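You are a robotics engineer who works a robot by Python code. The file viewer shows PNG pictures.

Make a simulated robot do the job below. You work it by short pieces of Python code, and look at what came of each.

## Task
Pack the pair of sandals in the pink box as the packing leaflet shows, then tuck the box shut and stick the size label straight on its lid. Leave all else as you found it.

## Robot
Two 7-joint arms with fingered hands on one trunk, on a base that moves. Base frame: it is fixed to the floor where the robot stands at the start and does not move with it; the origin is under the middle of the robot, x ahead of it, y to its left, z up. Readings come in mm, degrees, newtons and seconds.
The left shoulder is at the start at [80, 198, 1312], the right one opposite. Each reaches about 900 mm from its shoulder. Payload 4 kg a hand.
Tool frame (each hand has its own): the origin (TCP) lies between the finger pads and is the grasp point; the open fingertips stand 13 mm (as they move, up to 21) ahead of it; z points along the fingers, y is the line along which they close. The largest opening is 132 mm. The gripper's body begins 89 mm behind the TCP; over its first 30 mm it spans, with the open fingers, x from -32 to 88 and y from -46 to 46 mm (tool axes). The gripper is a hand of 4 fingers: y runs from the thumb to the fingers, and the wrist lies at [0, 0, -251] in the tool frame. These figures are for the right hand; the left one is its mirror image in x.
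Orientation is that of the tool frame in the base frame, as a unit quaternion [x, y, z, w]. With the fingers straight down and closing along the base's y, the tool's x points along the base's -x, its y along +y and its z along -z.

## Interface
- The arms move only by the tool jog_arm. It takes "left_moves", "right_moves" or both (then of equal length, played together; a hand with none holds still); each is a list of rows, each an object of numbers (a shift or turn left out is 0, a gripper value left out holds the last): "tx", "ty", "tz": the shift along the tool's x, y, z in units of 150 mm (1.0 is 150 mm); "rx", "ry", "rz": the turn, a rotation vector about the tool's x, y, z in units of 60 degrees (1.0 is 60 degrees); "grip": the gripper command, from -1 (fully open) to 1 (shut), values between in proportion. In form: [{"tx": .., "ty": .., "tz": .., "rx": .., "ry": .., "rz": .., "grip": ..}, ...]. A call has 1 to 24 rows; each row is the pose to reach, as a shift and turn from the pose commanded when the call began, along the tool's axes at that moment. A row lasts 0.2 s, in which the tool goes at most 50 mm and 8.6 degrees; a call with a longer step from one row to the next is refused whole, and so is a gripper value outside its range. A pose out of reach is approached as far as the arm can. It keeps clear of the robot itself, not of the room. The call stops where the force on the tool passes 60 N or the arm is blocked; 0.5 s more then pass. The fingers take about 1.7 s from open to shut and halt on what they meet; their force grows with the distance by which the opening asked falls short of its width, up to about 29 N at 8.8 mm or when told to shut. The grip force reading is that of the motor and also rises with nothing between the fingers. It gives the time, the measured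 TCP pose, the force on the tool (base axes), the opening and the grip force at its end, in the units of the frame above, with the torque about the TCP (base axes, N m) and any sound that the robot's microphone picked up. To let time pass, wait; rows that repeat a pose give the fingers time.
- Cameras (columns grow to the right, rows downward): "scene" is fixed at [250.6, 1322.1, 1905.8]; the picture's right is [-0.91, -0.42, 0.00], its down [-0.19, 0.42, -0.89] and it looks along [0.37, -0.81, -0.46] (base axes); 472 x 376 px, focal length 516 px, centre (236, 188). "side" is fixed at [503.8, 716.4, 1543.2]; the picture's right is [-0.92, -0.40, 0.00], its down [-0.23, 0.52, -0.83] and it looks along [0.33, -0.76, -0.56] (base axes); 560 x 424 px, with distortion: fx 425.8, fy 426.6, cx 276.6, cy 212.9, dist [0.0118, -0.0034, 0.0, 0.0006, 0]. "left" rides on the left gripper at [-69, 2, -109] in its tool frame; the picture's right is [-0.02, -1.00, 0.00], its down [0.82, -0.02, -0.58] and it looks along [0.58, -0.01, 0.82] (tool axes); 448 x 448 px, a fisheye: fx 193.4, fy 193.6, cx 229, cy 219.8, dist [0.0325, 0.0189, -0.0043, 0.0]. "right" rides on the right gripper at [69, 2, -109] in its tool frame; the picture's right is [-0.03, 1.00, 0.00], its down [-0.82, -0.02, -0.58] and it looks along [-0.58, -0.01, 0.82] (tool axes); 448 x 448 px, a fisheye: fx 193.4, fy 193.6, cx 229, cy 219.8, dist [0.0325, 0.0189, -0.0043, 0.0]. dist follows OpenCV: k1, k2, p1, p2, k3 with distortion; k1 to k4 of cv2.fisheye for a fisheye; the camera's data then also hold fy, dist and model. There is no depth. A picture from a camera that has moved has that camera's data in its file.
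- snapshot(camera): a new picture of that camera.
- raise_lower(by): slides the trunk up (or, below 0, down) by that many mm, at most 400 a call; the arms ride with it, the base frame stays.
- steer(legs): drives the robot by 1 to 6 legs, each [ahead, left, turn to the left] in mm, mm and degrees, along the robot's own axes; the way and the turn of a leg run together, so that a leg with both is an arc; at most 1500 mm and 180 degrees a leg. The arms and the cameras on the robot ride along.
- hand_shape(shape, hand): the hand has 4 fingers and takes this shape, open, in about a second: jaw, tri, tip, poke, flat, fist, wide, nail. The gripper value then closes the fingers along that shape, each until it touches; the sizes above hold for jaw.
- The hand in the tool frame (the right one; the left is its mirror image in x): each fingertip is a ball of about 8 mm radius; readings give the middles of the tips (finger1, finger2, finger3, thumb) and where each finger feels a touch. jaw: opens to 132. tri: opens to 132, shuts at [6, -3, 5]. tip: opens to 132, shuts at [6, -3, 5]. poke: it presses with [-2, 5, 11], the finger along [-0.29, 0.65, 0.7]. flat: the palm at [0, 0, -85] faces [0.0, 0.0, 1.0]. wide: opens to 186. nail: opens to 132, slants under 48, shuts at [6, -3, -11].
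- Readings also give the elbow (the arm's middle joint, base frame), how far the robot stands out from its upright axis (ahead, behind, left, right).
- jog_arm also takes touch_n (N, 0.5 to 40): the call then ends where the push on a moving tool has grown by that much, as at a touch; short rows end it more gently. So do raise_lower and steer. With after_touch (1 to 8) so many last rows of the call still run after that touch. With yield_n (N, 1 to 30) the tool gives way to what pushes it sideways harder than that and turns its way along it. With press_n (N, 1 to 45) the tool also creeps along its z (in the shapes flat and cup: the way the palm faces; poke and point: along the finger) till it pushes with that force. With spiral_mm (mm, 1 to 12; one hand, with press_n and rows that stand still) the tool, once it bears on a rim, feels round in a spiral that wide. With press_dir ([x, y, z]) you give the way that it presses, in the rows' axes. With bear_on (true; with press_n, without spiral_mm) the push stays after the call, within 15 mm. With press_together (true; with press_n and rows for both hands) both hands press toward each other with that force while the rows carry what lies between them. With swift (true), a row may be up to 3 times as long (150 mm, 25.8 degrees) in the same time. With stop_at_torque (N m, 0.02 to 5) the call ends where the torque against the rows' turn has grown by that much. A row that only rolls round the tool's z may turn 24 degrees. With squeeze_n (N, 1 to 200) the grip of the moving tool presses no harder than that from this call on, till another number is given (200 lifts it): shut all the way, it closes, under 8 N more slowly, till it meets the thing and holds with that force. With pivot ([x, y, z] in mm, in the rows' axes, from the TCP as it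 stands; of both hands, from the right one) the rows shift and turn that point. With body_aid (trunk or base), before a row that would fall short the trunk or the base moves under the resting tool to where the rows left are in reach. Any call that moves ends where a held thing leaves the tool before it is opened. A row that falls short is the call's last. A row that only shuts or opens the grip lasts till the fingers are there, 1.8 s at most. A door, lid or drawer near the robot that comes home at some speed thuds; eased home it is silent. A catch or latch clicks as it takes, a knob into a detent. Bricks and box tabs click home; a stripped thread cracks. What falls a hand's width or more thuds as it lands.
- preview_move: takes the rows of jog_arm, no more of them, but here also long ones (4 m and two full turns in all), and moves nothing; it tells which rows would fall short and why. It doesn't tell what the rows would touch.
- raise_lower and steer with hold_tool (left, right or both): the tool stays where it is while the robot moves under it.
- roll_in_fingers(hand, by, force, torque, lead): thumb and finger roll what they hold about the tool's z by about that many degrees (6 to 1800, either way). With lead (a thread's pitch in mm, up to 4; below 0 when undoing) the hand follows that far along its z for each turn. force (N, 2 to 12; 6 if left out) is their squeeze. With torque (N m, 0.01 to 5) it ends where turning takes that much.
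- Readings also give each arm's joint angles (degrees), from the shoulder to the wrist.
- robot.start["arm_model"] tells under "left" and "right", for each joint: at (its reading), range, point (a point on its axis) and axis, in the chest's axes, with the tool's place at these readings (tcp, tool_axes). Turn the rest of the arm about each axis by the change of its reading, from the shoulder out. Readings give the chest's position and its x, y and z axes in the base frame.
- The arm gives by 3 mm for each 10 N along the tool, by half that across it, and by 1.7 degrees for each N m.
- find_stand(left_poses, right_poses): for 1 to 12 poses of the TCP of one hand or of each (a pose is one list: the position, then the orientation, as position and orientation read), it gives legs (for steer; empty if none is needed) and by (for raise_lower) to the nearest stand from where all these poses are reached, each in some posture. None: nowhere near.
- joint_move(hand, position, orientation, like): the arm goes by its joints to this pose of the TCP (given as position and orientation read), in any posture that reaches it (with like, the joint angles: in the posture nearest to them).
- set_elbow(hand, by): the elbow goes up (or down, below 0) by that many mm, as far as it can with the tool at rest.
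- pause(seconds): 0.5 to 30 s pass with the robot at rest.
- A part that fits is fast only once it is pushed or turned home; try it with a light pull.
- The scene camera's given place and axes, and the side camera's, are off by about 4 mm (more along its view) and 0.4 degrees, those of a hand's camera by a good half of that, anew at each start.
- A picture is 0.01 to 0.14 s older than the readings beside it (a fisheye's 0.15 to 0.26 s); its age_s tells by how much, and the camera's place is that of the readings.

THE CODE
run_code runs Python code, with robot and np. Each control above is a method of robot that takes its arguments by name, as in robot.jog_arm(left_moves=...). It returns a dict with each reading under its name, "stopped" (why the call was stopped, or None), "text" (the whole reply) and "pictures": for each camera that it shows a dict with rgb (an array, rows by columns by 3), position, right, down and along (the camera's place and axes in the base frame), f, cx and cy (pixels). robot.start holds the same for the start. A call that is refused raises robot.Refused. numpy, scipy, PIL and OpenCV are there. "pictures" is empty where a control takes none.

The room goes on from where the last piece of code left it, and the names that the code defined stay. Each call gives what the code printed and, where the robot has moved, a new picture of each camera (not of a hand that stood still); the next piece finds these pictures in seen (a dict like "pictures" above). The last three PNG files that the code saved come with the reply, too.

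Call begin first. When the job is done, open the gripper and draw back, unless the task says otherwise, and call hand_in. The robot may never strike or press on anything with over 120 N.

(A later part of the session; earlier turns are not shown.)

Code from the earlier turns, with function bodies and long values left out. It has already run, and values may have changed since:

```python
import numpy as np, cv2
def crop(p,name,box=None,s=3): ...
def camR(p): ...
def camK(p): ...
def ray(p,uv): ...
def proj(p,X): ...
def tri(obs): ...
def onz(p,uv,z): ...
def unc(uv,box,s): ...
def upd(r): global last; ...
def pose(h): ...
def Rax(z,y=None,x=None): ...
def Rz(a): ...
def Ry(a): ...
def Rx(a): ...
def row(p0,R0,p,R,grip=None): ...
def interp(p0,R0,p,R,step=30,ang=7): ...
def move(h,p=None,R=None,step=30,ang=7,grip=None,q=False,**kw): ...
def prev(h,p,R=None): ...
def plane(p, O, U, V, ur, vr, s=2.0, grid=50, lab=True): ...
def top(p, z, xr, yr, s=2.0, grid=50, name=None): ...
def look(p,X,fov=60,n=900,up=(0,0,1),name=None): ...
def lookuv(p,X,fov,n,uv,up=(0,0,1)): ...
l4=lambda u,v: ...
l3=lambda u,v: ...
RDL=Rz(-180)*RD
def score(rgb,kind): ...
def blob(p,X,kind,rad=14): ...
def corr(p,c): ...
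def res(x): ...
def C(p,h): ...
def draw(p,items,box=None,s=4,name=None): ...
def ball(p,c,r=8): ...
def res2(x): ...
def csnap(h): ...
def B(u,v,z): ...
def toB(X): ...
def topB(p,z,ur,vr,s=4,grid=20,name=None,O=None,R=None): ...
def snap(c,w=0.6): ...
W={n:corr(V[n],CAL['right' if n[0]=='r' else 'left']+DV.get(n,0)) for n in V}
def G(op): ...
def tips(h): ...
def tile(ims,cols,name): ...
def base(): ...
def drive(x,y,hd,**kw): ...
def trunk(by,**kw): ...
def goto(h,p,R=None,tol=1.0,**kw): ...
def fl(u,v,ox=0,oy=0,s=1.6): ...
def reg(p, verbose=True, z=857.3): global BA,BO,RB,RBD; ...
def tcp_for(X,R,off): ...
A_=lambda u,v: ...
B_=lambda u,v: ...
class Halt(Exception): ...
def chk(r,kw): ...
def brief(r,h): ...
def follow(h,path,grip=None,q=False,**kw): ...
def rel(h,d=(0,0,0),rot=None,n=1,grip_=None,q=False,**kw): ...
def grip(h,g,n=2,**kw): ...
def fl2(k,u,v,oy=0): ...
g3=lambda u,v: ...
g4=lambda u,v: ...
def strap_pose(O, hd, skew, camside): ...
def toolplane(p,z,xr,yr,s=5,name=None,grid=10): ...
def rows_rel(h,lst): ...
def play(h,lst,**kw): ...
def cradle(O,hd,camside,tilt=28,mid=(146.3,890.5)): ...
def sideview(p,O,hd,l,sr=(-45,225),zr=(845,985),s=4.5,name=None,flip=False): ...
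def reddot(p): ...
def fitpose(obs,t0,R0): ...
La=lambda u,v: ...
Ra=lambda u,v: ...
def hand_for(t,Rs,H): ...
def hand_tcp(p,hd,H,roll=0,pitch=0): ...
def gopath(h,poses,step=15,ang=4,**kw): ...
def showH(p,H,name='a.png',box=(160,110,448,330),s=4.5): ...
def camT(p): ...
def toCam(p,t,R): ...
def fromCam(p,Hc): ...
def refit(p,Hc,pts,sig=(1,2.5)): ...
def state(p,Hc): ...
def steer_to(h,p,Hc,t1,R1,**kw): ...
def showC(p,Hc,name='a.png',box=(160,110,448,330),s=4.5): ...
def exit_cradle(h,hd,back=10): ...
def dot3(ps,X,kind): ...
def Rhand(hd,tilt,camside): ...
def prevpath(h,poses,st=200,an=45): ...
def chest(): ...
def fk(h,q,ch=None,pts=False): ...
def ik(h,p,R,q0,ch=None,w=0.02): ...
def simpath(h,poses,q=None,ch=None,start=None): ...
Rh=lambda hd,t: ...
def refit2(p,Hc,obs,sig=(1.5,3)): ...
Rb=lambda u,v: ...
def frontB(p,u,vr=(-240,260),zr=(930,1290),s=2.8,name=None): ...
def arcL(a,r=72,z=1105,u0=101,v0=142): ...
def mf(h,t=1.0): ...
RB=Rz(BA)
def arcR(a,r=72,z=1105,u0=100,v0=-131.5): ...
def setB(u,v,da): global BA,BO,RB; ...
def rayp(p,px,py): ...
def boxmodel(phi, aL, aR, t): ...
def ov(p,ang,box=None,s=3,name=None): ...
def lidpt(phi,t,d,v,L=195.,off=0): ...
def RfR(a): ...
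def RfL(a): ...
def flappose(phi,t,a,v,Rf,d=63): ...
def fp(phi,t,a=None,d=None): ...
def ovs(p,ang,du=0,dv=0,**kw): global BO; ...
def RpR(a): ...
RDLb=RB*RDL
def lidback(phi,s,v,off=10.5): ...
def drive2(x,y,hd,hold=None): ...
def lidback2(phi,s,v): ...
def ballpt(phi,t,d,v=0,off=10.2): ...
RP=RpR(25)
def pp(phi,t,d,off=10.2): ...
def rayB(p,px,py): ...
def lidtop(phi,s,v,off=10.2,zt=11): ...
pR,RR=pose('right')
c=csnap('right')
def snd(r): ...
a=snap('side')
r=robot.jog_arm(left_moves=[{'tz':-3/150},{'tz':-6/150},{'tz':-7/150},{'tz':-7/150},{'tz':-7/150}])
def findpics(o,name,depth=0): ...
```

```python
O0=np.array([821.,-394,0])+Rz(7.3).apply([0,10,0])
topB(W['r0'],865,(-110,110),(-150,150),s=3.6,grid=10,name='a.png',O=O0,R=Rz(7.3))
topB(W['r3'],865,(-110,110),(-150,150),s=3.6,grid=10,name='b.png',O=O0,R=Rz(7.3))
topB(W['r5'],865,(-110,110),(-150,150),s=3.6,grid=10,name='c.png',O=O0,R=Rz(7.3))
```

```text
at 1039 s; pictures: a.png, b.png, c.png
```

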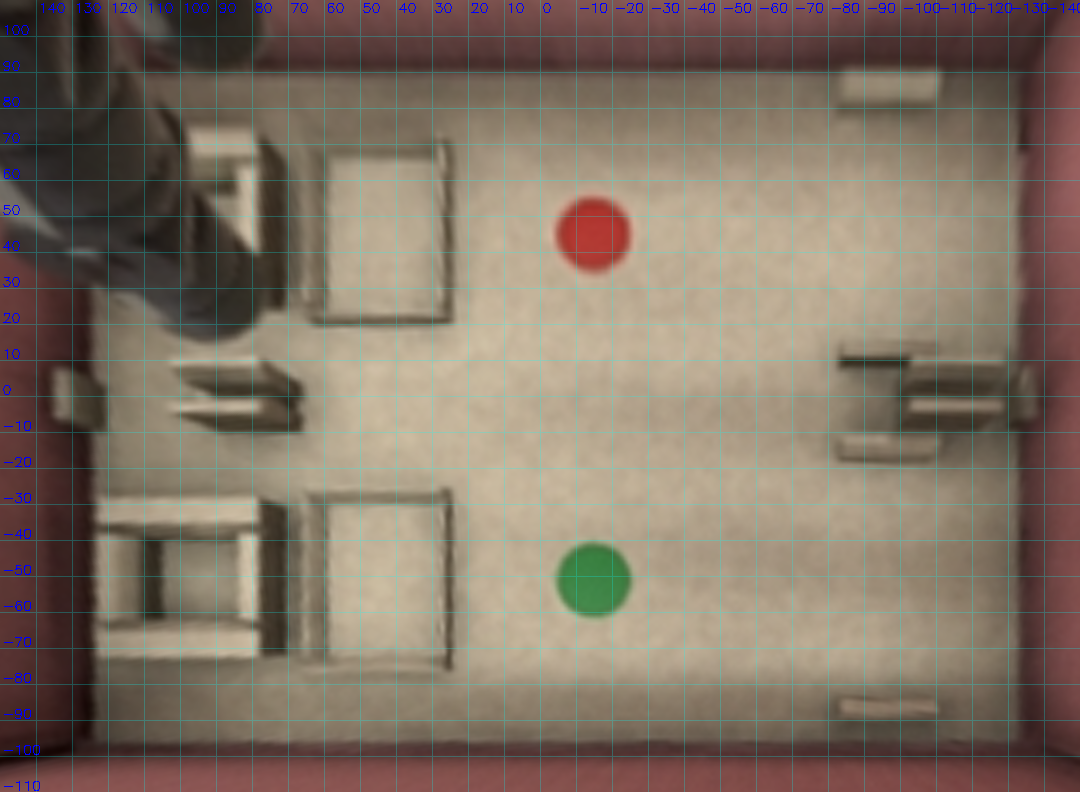

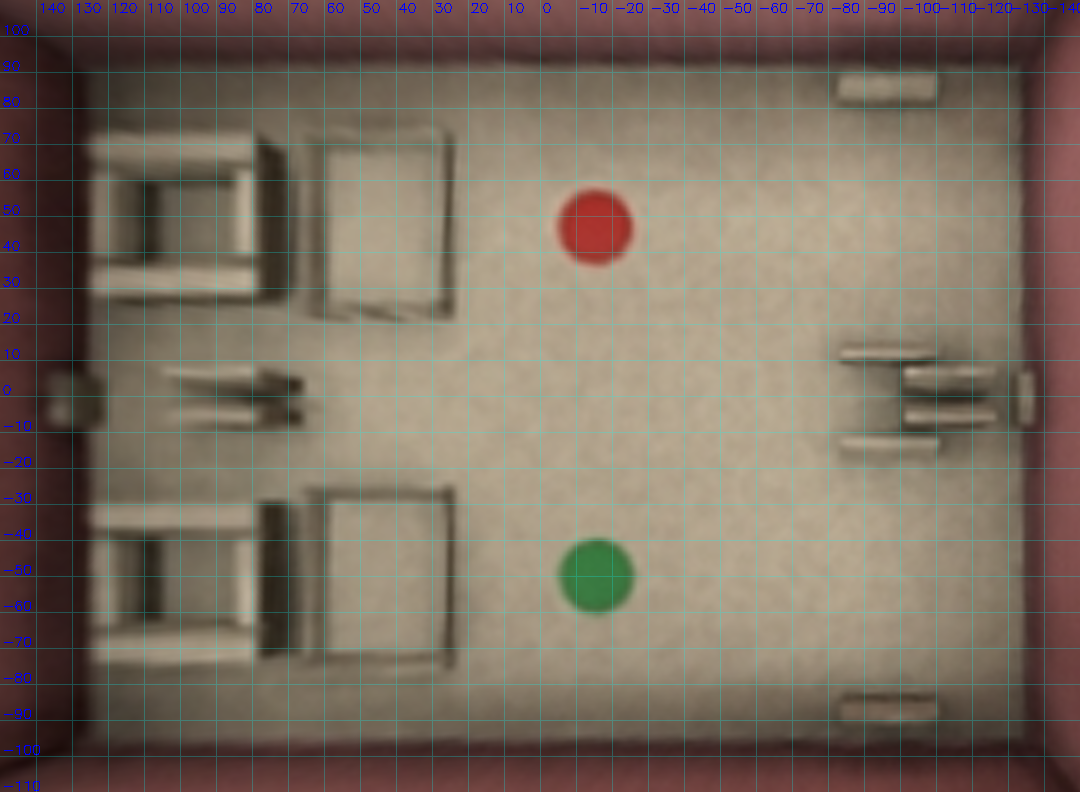

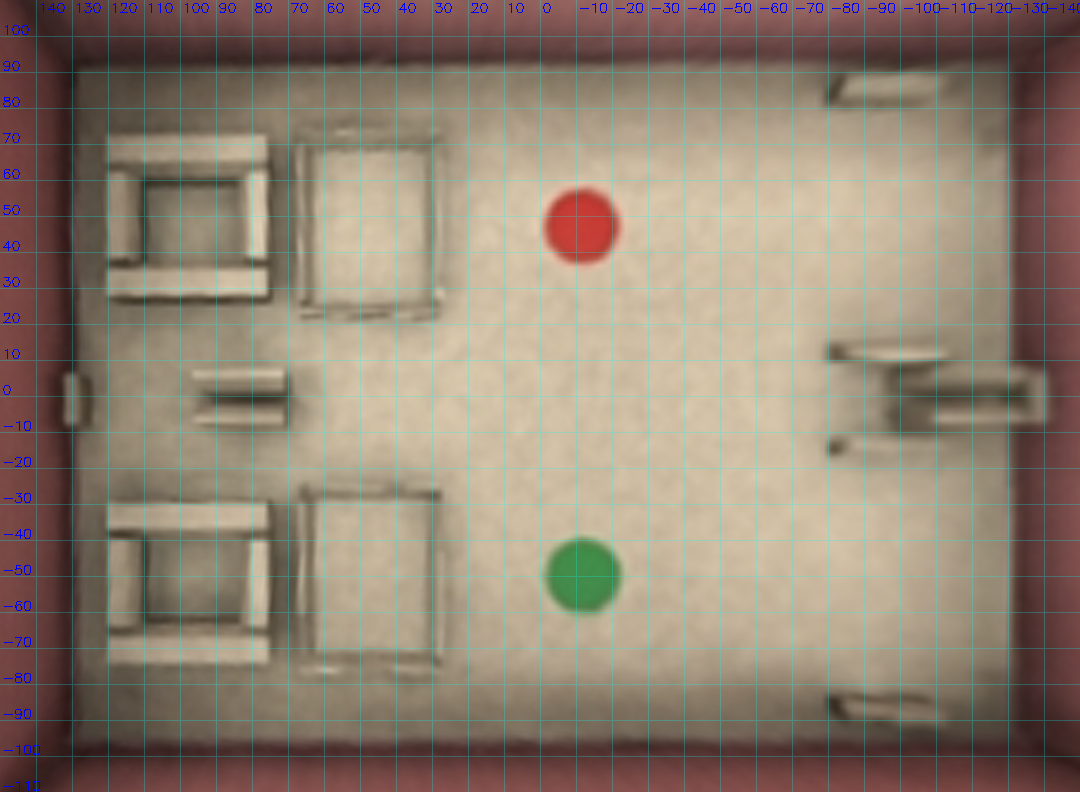

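```python
gopath('left',[(B(22,20,1020),RDLb)],step=5)
gopath('left',[(B(100,5,1030),RDLb),(B(145,5,1000),RDLb)],step=20,grip=G(110))
gopath('left',[(B(143,5,938),RDLb)],step=15,touch_n=3)
for u in [137,134,132,130.5,129,127.5,126]:
    r=gopath('left',[(B(u,5,938),RDLb)],step=4)
    r=robot.pause(seconds=0.5)
    if r.get('left_touch') and sum(t is not None for t in r['left_touch'])>=1: print('touch',u,r['left_touch']); break
print(toB(pose('left')[0]))
gopath('right',[(B(-160,0,985),RP)],step=15)
c=csnap('right'); a=snap('side')
ov(c,(83,90,91,92),s=2,name='b.png'); ov(a,(83,90,91,92),box=(270,90,420,230),s=6,name='c.png');
```

```text
left p [ 822.  -363.4 1020.7] z [ 0.  0. -1.] y [ 0.05 -1.   -0.  ] F [-0.1  0.9 -0.2] M [ 0.02  0.03 -0.01] open 69.6 gf 0.0 
left p [ 944.8 -371.8  998.6] z [ 0. -0. -1.] y [ 0.05 -1.    0.  ] F [-0.2  0.3 -0.1] M [ 0.01  0.   -0.02] open 108.0 gf 0.0 
left p [ 945.2 -372.8  937.5] z [ 0. -0. -1.] y [ 0.05 -1.    0.  ] F [-0.1 -0.3 -0.9] M [0.   0.03 0.02] open 108.0 gf 0.0 
left p [ 937.7 -372.5  939.1] z [ 0. -0. -1.] y [ 0.05 -1.    0.  ] F [ 0.6  0.2 -0.6] M [-0.01  0.01  0.01] open 108.0 gf 0.1 
left p [ 936.2 -372.8  937.6] z [ 0. -0. -1.] y [ 0.05 -1.    0.  ] F [-0.4 -0.1  0. ] M [-0.01  0.02  0.04] open 108.0 gf 0.1 
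left p [ 933.6 -372.7  938.8] z [ 0. -0. -1.] y [ 0.05 -1.    0.  ] F [-0.4 -0.3  0.6] M [-0.01  0.01  0.  ] open 108.0 gf 0.1 
left p [ 931.8 -373.1  937.8] z [-0.01  0.01 -1.  ] y [ 0.05 -1.   -0.01] F [ 0.3  0.  -0.5] M [ 0.01 -0.01 -0.03] open 108.0 gf 0.1 
left p [ 930.  -371.9  938. ] z [-0. -0. -1.] y [ 0.05 -1.    0.  ] F [0.4 0.1 0. ] M [-0.01 -0.01  0.04] open 108.0 gf 0.0 
    touch [[-27.1, 66.7, -18.4], None, None, [-27.6, -63.7, -18.7]]
touch 129 [[-27.1, 65.9, -18.9], None, None, [-26.8, -64.8, -19.2]]
[128.73   5.95 938.  ]
right p [ 643.  -390.9  985.5] z [ 0.42  0.02 -0.91] y [-0.05  1.    0.  ] F [0.1 0.9 0. ] M [ 0.    0.03 -0.01] open 55.3 gf 0.0
at 1054 s; pictures: scene, right, left, side, b.png, c.png
```

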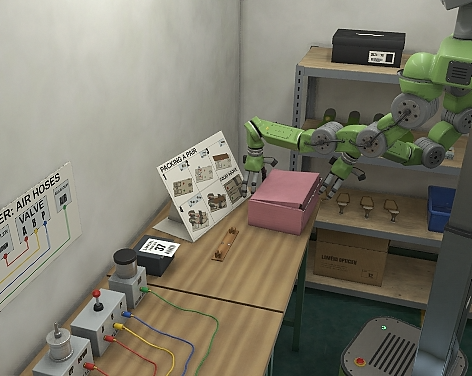

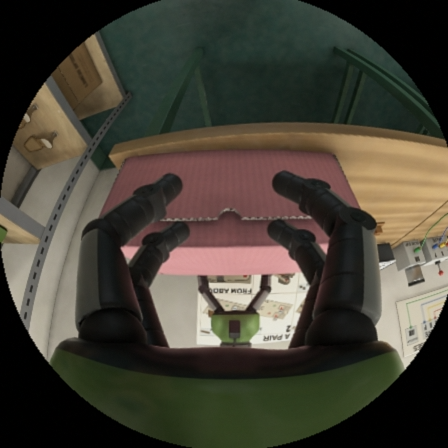

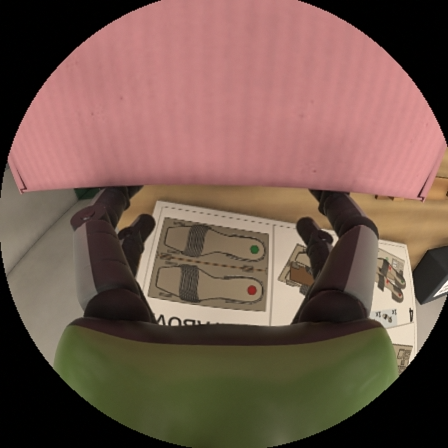

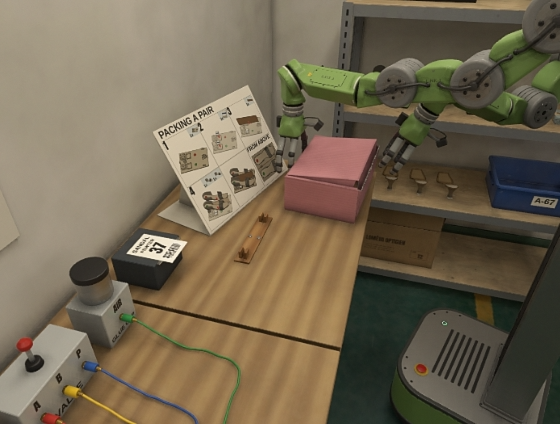

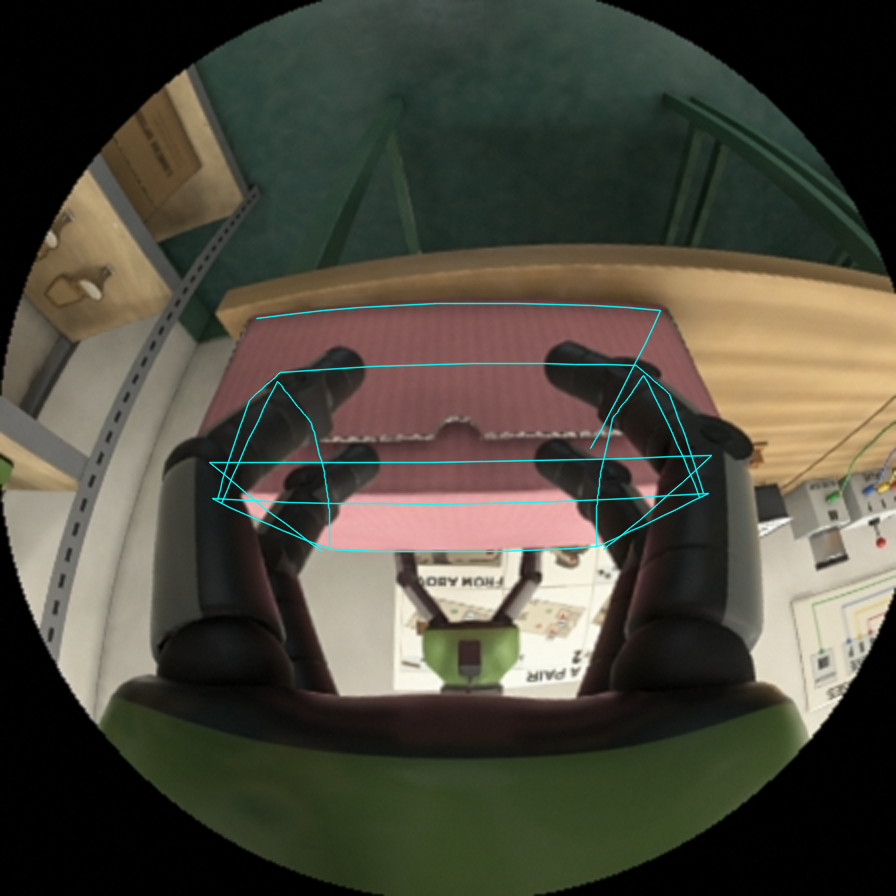

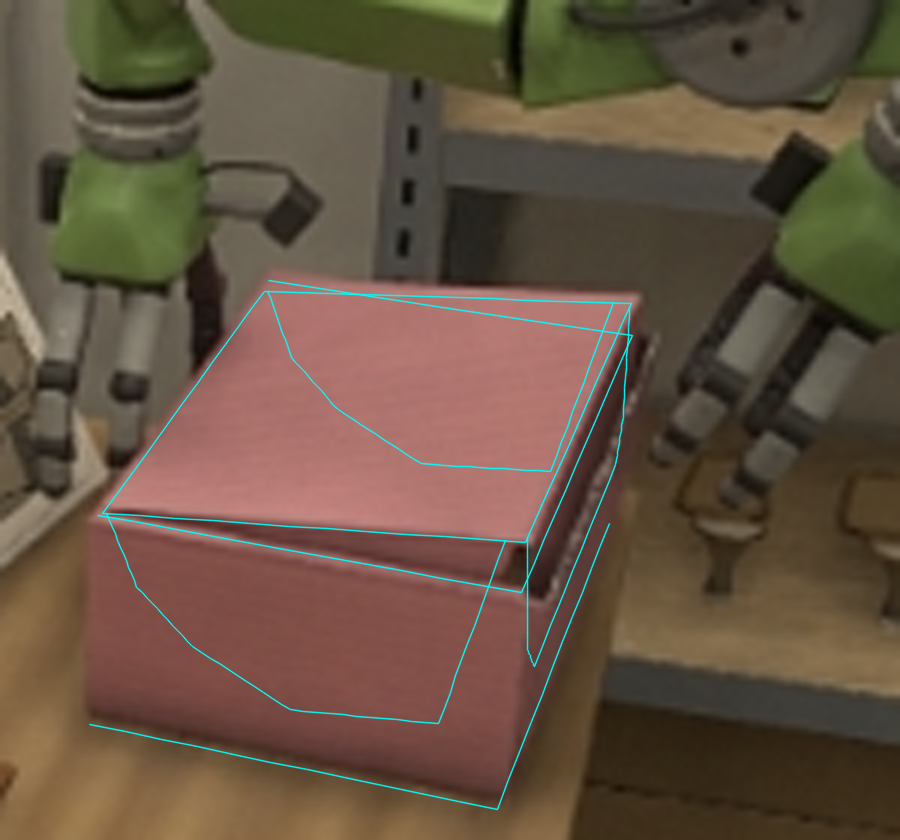

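```python
for nm,px in [('rim',(195,218.5)),('crease',(195,246))]:
    o,d=rayB(c,*px); print(nm,o.round(0),[(u,round(float(o[2]+d[2]*(u-o[0])/d[0]),1)) for u in ([-112,-109,-106] if nm=='rim' else [-100,-97,-94])])
BALL=np.array([-18,0,9.7])
def pb(u,z,v=0): return (B(u,v,z)-RP.apply(BALL),RP)
gopath('right',[pb(-118,971)],step=8)
r=gopath('right',[pb(-100,971)],step=1.5,touch_n=4)
r=mf('right'); pR,RR=pose('right'); print(toB(pR+RR.apply(BALL)),r['left_mean force'])
```

```text
rim [-266.    4. 1050.] [(-112, 959.1), (-109, 957.3), (-106, 955.6)]
crease [-266.    4. 1050.] [(-100, 981.8), (-97, 980.6), (-94, 979.4)]
right p [ 663.  -391.8  972.2] z [ 0.42  0.03 -0.91] y [-0.05  1.    0.  ] F [ 0.5  0.2 -0.2] M [ 0.04 -0.03  0.01] open 55.3 gf 0.0 
right p [ 675.2 -390.4  973. ] z [ 0.42  0.02 -0.9 ] y [-0.05  1.   -0.  ] F [-0.9 -0.7  0.3] M [0.01 0.02 0.03] open 55.7 gf 0.1 STOP: stopped in row 11 (right hand): the force on the tool changed by as much as was asked; the commanded pose now 
    touch [None, [-22.7, 36.2, 14.5], [-22.4, -36.6, 14.0], None]
  mean [-1.07, -0.25, 0.0] M [0.02, 0.01, 0.01] op 55.8 touch [None, [-23.0, 36.3, 14.3], [-22.7, -36.7, 15.0], None]
[-106.27    0.6   971.88] [1.79, -0.07, 0.04]
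at 1059 s; pictures: scene, right, side
```

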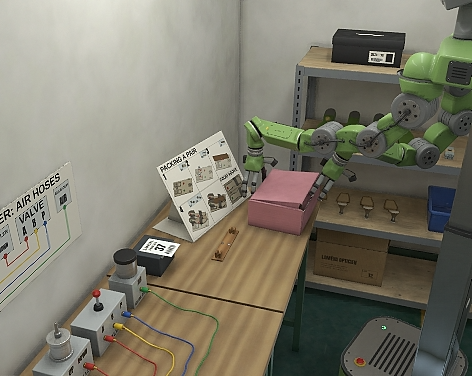

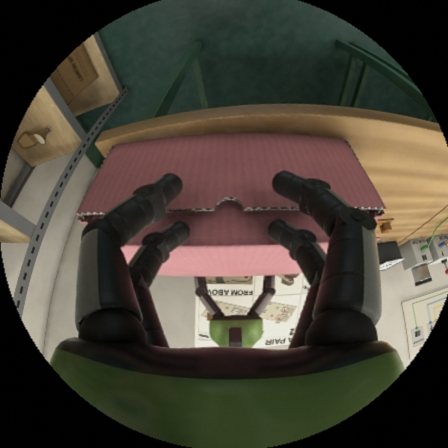

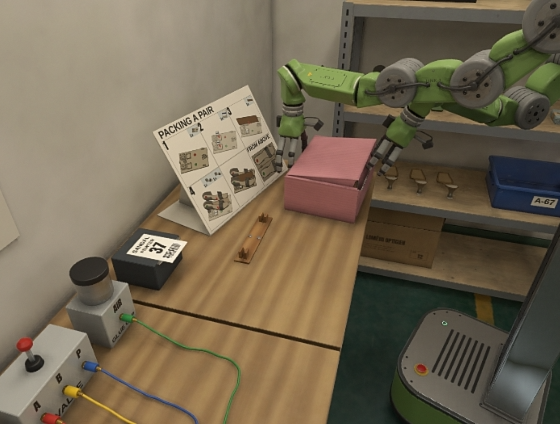

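```python
def arcrows(h,R_,rad,a0,a1,n,hold=3):
    rows=[]; p0=np.array([-rad*np.cos(np.radians(a0)),0,rad*np.sin(np.radians(a0))])
    for a_ in [a0]*hold+list(np.linspace(a0,a1,n+1)[1:]):
        d=np.array([-rad*np.cos(np.radians(a_)),0,rad*np.sin(np.radians(a_))])-p0
        t=R_.inv().apply(RB.apply(d))/150
        rows.append({'tx':float(t[0]),'ty':float(t[1]),'tz':float(t[2])})
    return rows
pd=RP.inv().apply(RB.apply([1,0,-0.15])); pd/=np.linalg.norm(pd)
r=robot.jog_arm(right_moves=arcrows('right',RP,206.8,3.85,15,18,5),press_n=5,press_dir=[float(x) for x in pd]); upd(r); print(r['stopped'],r['right_ft_force'],snd(r))
r=mf('right'); pR,RR=pose('right'); print(toB(pR+RR.apply(BALL)),r['left_mean force'])
c=csnap('right'); a=snap('side')
ov(c,(72,90,91,98),s=2,name='b.png'); ov(a,(72,90,91,98),box=(270,90,420,230),s=6,name='c.png');
```

```text
None [-4.1, 0.2, 0.5] []
  mean [-5.11, 0.5, 1.44] M [0.01, -0.05, 0.02] op 55.1 touch [None, [-22.0, 35.5, 15.1], [-23.2, -35.9, 14.8], None]
[ -98.66    0.56 1010.63] [4.71, -0.28, -0.17]
at 1066 s; pictures: scene, right, side, b.png, c.png
```

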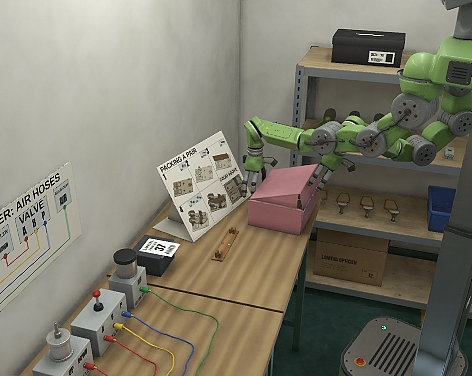

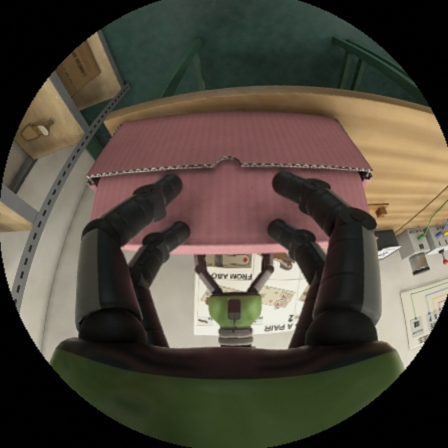

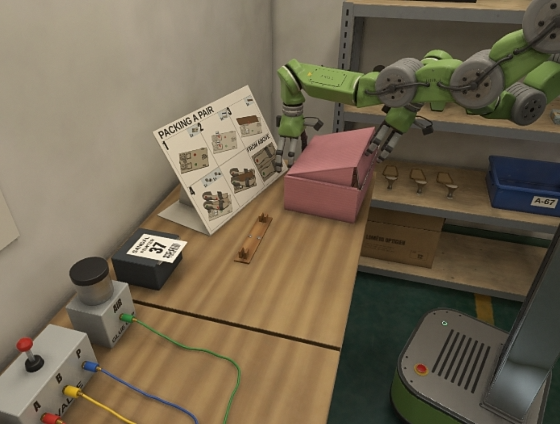

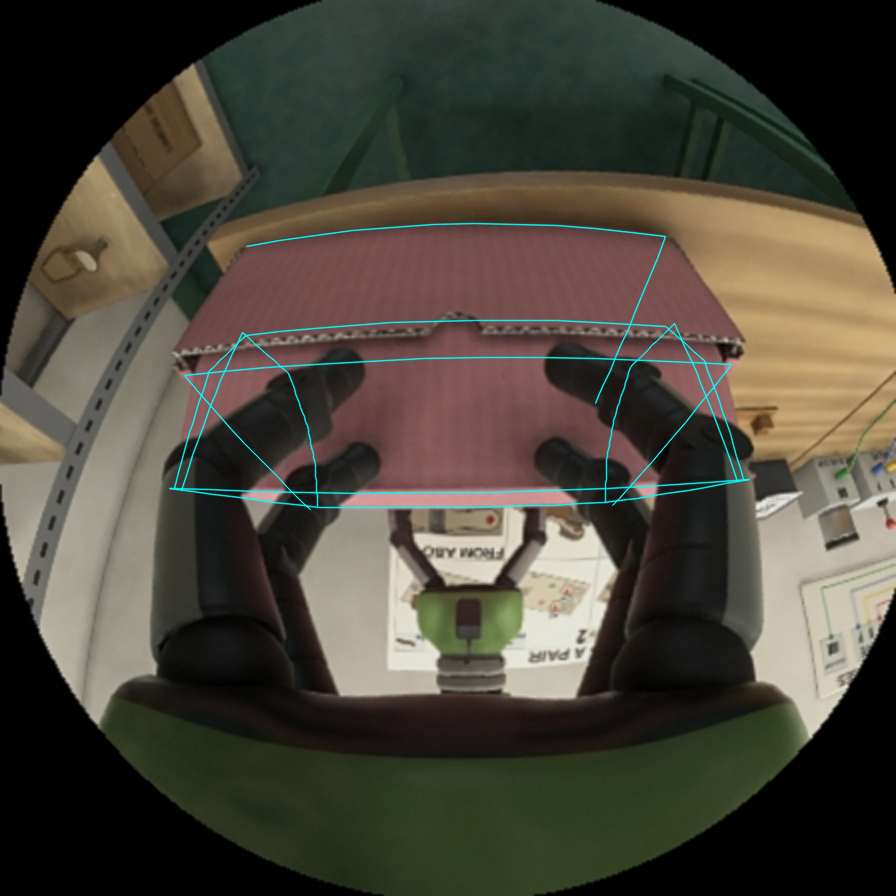

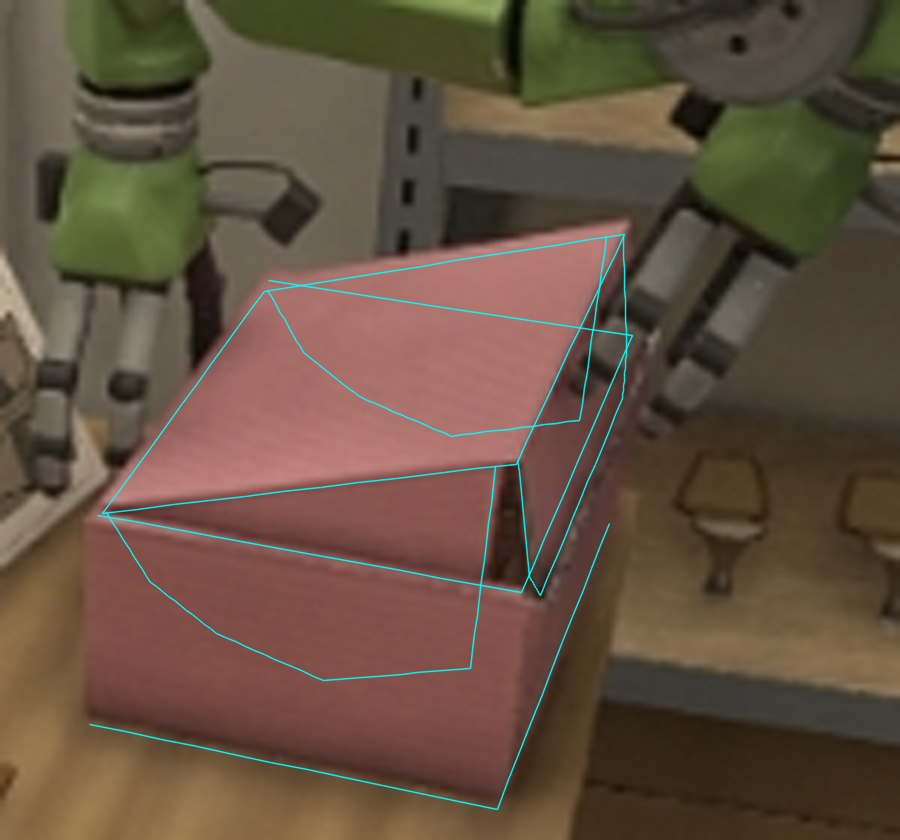

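```python
pR,RR=pose('right')
gopath('right',[(pR+RB.apply([-10,0,0]),RR)],step=3)
gopath('right',[pp(71,102,49,22)],step=8)
gopath('right',[pp(71,102.5,49,12),pp(70.5,103,49)],step=2,touch_n=6); mf('right')
gopath('right',[pp(67,103,49),pp(63,103,49),pp(59,101,49)],step=3); mf('right')
gopath('right',[pp(57,92,50),pp(56,84,52),pp(56,77,53),pp(56,76,53,30)],step=4); mf('right')
c=csnap('right'); a=snap('side')
ov(c,(62,90,91,76),s=2,name='b.png'); ov(a,(62,90,91,76),box=(270,90,420,230),s=6,name='c.png');
```

```text
right p [ 674.3 -392.  1014.1] z [ 0.43  0.02 -0.9 ] y [-0.05  1.   -0.  ] F [ 0.1  0.4 -0.6] M [ 0.02 -0.02  0.02] open 55.6 gf 0.2 
right p [ 670.2 -390.3  973. ] z [ 0.42  0.02 -0.91] y [-0.05  1.    0.  ] F [-0.2 -0.1 -0.4] M [ 0.01  0.   -0.01] open 55.6 gf 0.0 
right p [ 680.1 -390.8  977.9] z [ 0.43  0.02 -0.9 ] y [-0.05  1.   -0.  ] F [-1.6 -0.3  0.6] M [-0.03  0.01 -0.06] open 55.6 gf 0.1 
    touch [None, [-23.4, 35.9, 13.9], [-23.4, -35.8, 14.6], None]
  mean [-2.51, -0.96, 0.3] M [-0.01, 0.01, -0.05] op 55.6 touch [None, [-22.6, 37.0, 13.9], [-22.2, -35.9, 15.3], None]
right p [ 689.8 -390.3 1015.6] z [ 0.42  0.03 -0.91] y [-0.05  1.    0.01] F [-2.5  0.4 -0.1] M [-0.02  0.01 -0.05] open 55.7 gf 0.2 
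    touch [None, None, [-22.6, -36.8, 15.5], None]
  mean [-2.42, 0.08, 0.41] M [-0.02, 0.0, 0.04] op 55.6 touch [None, [-23.1, 35.8, 14.1], [-23.2, -37.1, 13.9], None]
right p [ 662.2 -391.  1053.3] z [ 0.42  0.02 -0.91] y [-0.05  1.   -0.01] F [-0.8 -0.3  0.3] M [ 0.    0.03 -0.01] open 55.6 gf 0.1 
  mean [-0.15, 0.11, -0.14] M [-0.02, 0.0, 0.0] op 55.6 touch None
at 1082 s; pictures: scene, right, side, b.png, c.png
```

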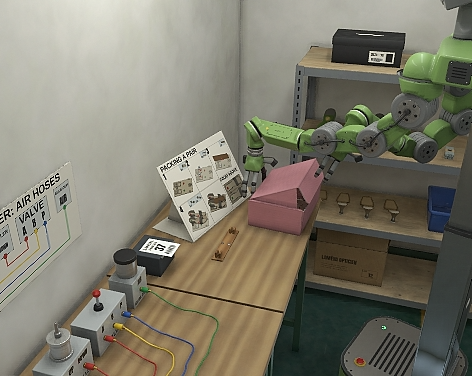

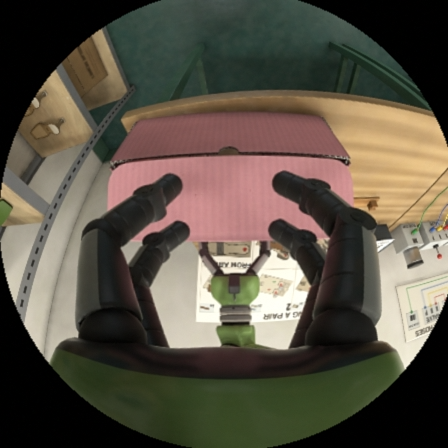

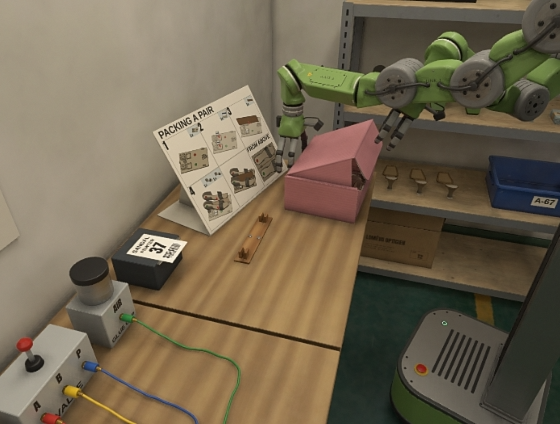

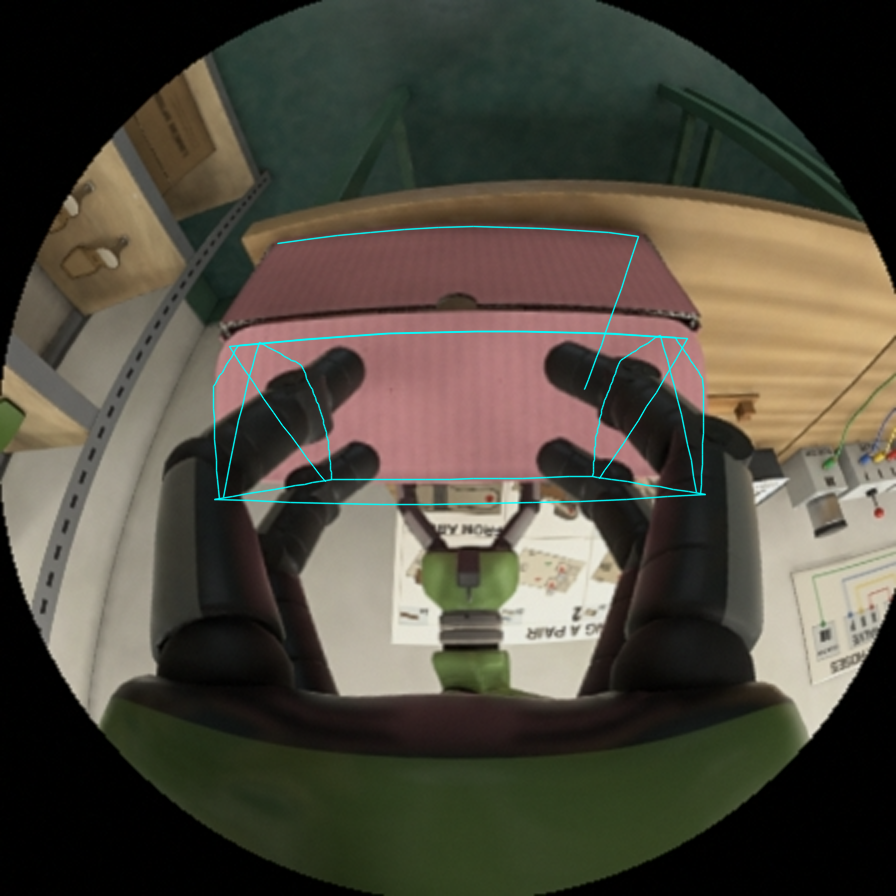

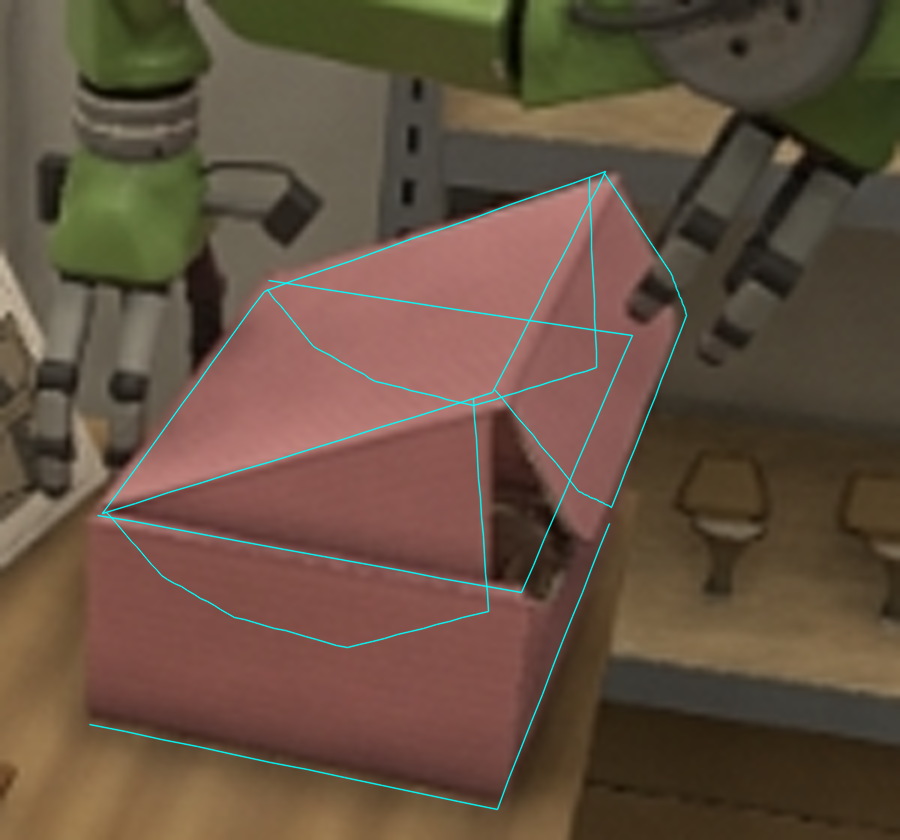

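```python
for nm,px in [('rim',(195,153.5)),('tip',(195,156.5)),('crease',(228,241))]:
    o,d=rayB(c,*px); print(nm,o.round(0),[(u,round(float(o[2]+d[2]*(u-o[0])/d[0]),1)) for u in ([-112,-109,-106,-103,-100] if nm=='rim' else [-125,-120,-115,-80,-75])])
crop(c,'a.png',(95,120,165,190),10); crop(c,'b.png',(300,120,370,190),10); crop(a,'c.png',(335,160,385,230),12)
```

```text
rim [-246.    5. 1120.] [(-112, 959.1), (-109, 955.5), (-106, 951.9), (-103, 948.3), (-100, 944.7)]
tip [-246.    5. 1120.] [(-125, 979.1), (-120, 973.3), (-115, 967.5), (-80, 926.9), (-75, 921.1)]
crease [-246.    5. 1120.] [(-125, 1065.8), (-120, 1063.6), (-115, 1061.3), (-80, 1045.8), (-75, 1043.6)]
at 1082 s; pictures: a.png, b.png, c.png
```

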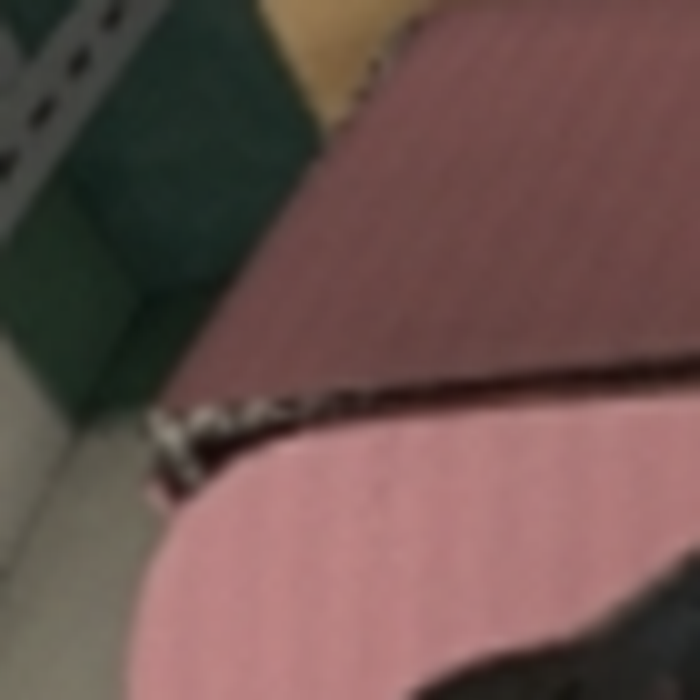

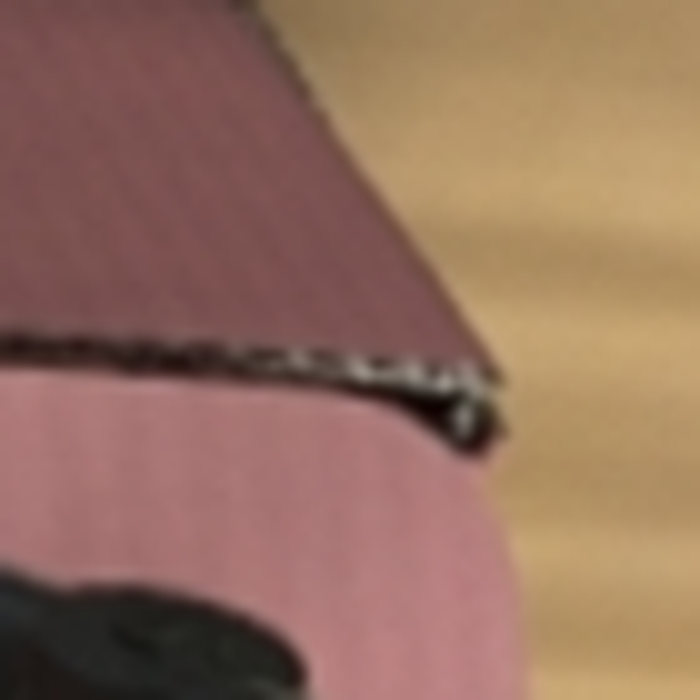

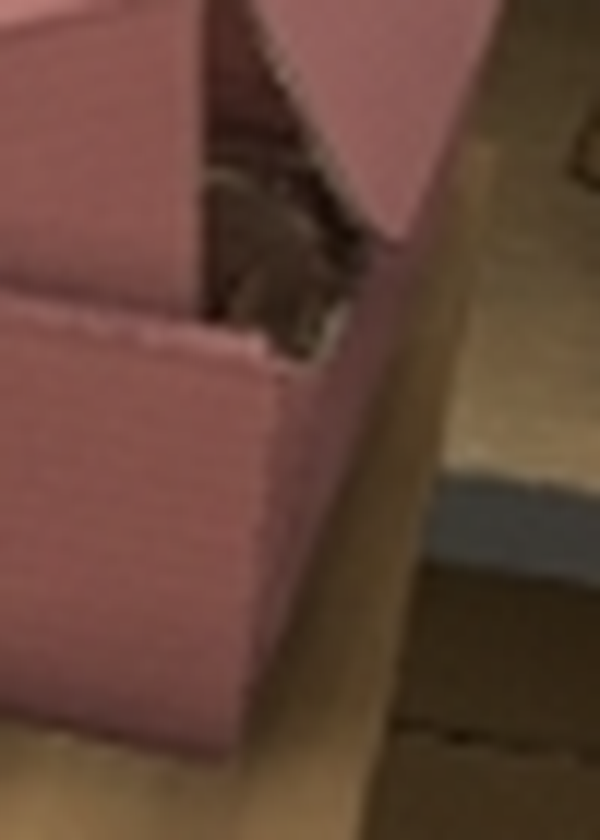

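```python
RP45=RpR(42)
def pb2(u,z,R_,v=0): return (B(u,v,z)-R_.apply(BALL),R_)
path=[pb2(-160,1000,RpR(33)),pb2(-145,945,RP45),pb2(-126,945,RP45)]
prevpath('right',path+[pb2(-108,945,RP45)])
gopath('right',path,step=12,ang=4)
for u in [-120,-117,-114,-112,-110,-108.5,-107]:
    r=gopath('right',[pb2(u,945,RP45)],step=2,q=True) if False else gopath('right',[pb2(u,945,RP45)],step=2)
    s=snd(r); r=robot.pause(seconds=.6); pR,RR=pose('right'); print('   ',u,toB(pR+RR.apply(BALL)).round(1),r['right_mean force'],s)
    if r['right_mean force'][0]<-6: break
c=csnap('right'); a=snap('side')
crop(a,'c.png',(335,160,395,230),12)
```

```text
[1, 2, 3, 4] every row is in reach
right p [ 656.6 -392.8  940.2] z [ 0.67  0.04 -0.74] y [-0.05  1.    0.  ] F [ 0.3 -0.5  0.3] M [-0.02 -0.03 -0.02] open 55.6 gf 0.0 
right p [ 662.3 -390.1  938.4] z [ 0.67  0.04 -0.74] y [-0.05  1.    0.  ] F [-0.2  0.7  0.6] M [ 0.    0.03 -0.01] open 55.6 gf 0.1 
    -120 [-119.7    1.6  943.2] [-0.2, 0.2, -0.09] []
right p [ 662.8 -392.7  942.5] z [ 0.67  0.03 -0.74] y [-0.05  1.   -0.01] F [-3.1  0.3 -0.8] M [ 0.02  0.02 -0.08] open 55.6 gf 0.0 
    touch [None, None, [-23.8, -36.4, 15.2], None]
    -117 [-119.3   -1.1  947.4] [-2.38, -0.35, -0.69] []
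right p [ 667.9 -389.7  942. ] z [ 0.67  0.04 -0.74] y [-0.05  1.    0.  ] F [-3.3 -0.8  0.3] M [ 0.05 -0.05  0.11] open 55.5 gf 0.0 
    touch [None, [-23.0, 34.8, 14.8], None, None]
    -114 [-114.1    1.6  946.9] [-3.26, -1.04, 1.19] []
right p [ 670.2 -392.2  940.8] z [ 0.67  0.04 -0.74] y [-0.06  1.    0.01] F [-3.3 -0.5  0.2] M [ 0.02 -0.02  0.06] open 56.0 gf 0.0 
    touch [None, [-23.2, 37.9, 14.9], None, None]
    -112 [-111.9   -0.9  945.7] [-1.63, -0.22, 0.8] []
right p [ 671.  -390.2  938.1] z [ 0.67  0.03 -0.74] y [-0.06  1.   -0.01] F [-3.9  0.   1.7] M [ 0.   -0.05  0.02] open 55.8 gf 0.0 
    touch [None, [-22.9, 37.0, 15.1], [-22.5, -36.5, 14.0], None]
    -110 [-111.     1.1  942.9] [-4.3, -0.02, 1.5] []
right p [ 673.8 -392.5  937.6] z [ 0.66  0.03 -0.75] y [-0.05  1.   -0.  ] F [-4.6  0.1 -1.7] M [ 0.05 -0.01 -0.06] open 55.3 gf 0.2 
    touch [None, [-23.1, 35.8, 14.6], [-23.4, -35.9, 14.8], None]
    -108.5 [-108.3   -1.5  942.3] [-5.0, 0.11, -0.92] []
right p [ 675.  -391.7  939.1] z [ 0.67  0.04 -0.74] y [-0.05  1.    0.  ] F [-5.8  0.  -2.1] M [ 0.03  0.04 -0.04] open 55.4 gf 0.0 
    touch [None, [-23.0, 35.7, 14.9], [-22.4, -36.3, 15.5], None]
    -107 [-107.1   -0.7  944. ] [-5.03, -0.44, -2.23] []
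at 1097 s; pictures: scene, right, side, c.png
```

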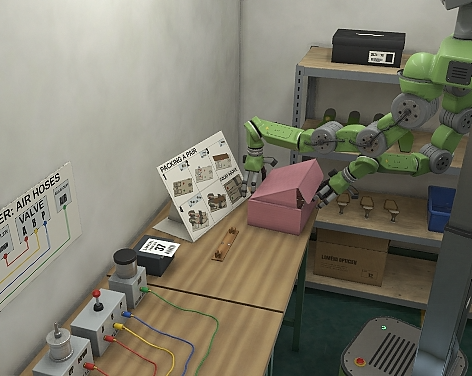

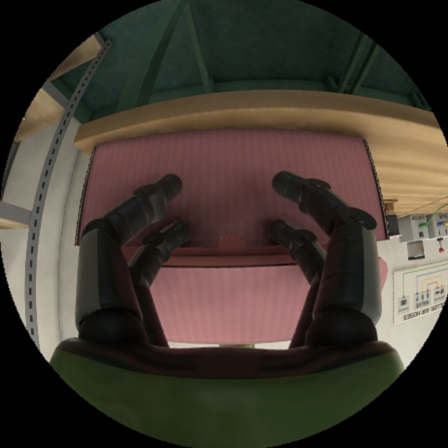

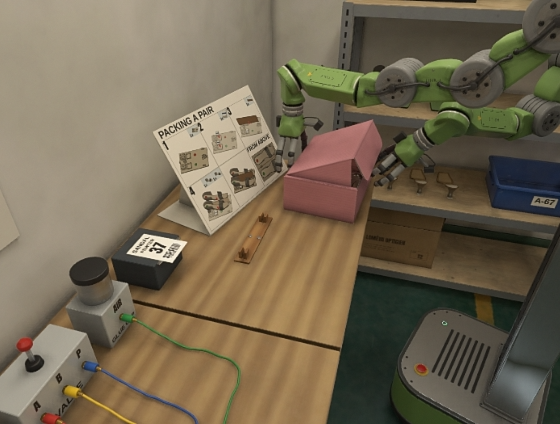

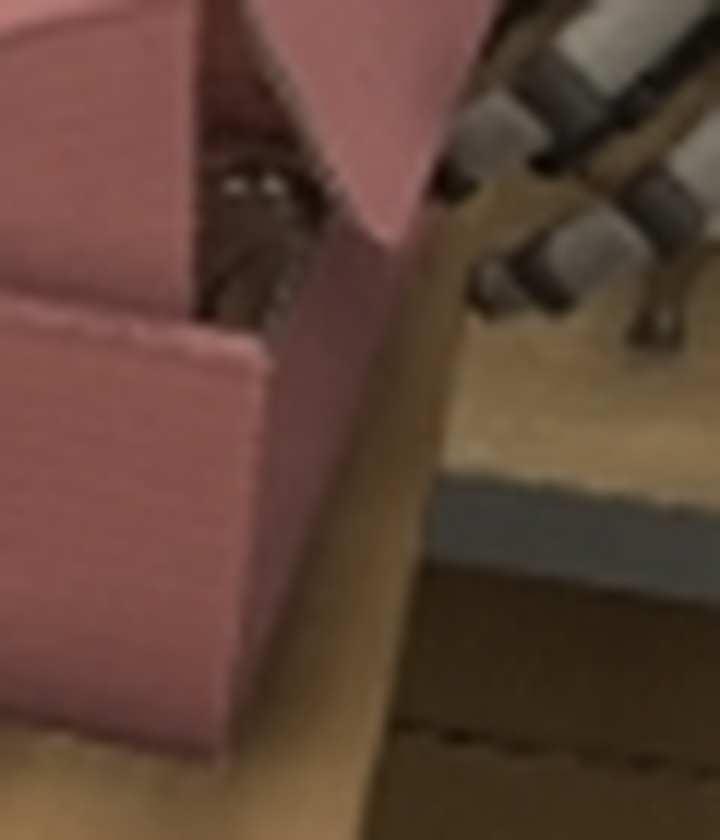

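```python
gopath('right',[pb2(-125,945,RP45)],step=3)
gopath('right',[pb2(-150,955,RP45)],step=10)
gopath('left',[(B(140,5,940),RDLb),(B(140,5,1040),RDLb),(B(130,200,1080),RDLb),(B(30,300,1080),RB*Rz(-30)*RDL)],step=20)
c=csnap('right'); a=snap('side')
crop(a,'c.png',(335,160,395,230),12); ov(c,(64,90,91,82),s=2,name='b.png');
```

```text
right p [ 659.1 -391.1  940.8] z [ 0.67  0.04 -0.74] y [-0.05  1.    0.  ] F [-0.6  0.8 -0.3] M [ 0.   -0.03  0.  ] open 55.7 gf 0.0 
right p [ 632.6 -394.3  951.9] z [ 0.67  0.04 -0.74] y [-0.05  1.    0.  ] F [ 0.1  1.  -0.1] M [-0.04  0.01  0.  ] open 55.7 gf 0.1 
left p [ 814.6  -84.9 1079. ] z [ 0.    0.01 -1.  ] y [-0.45 -0.89 -0.01] F [ 0.8 -0.2  0. ] M [-0.03  0.01 -0.01] open 110.7 gf 0.1
at 1107 s; pictures: scene, right, left, side, c.png, b.png
```

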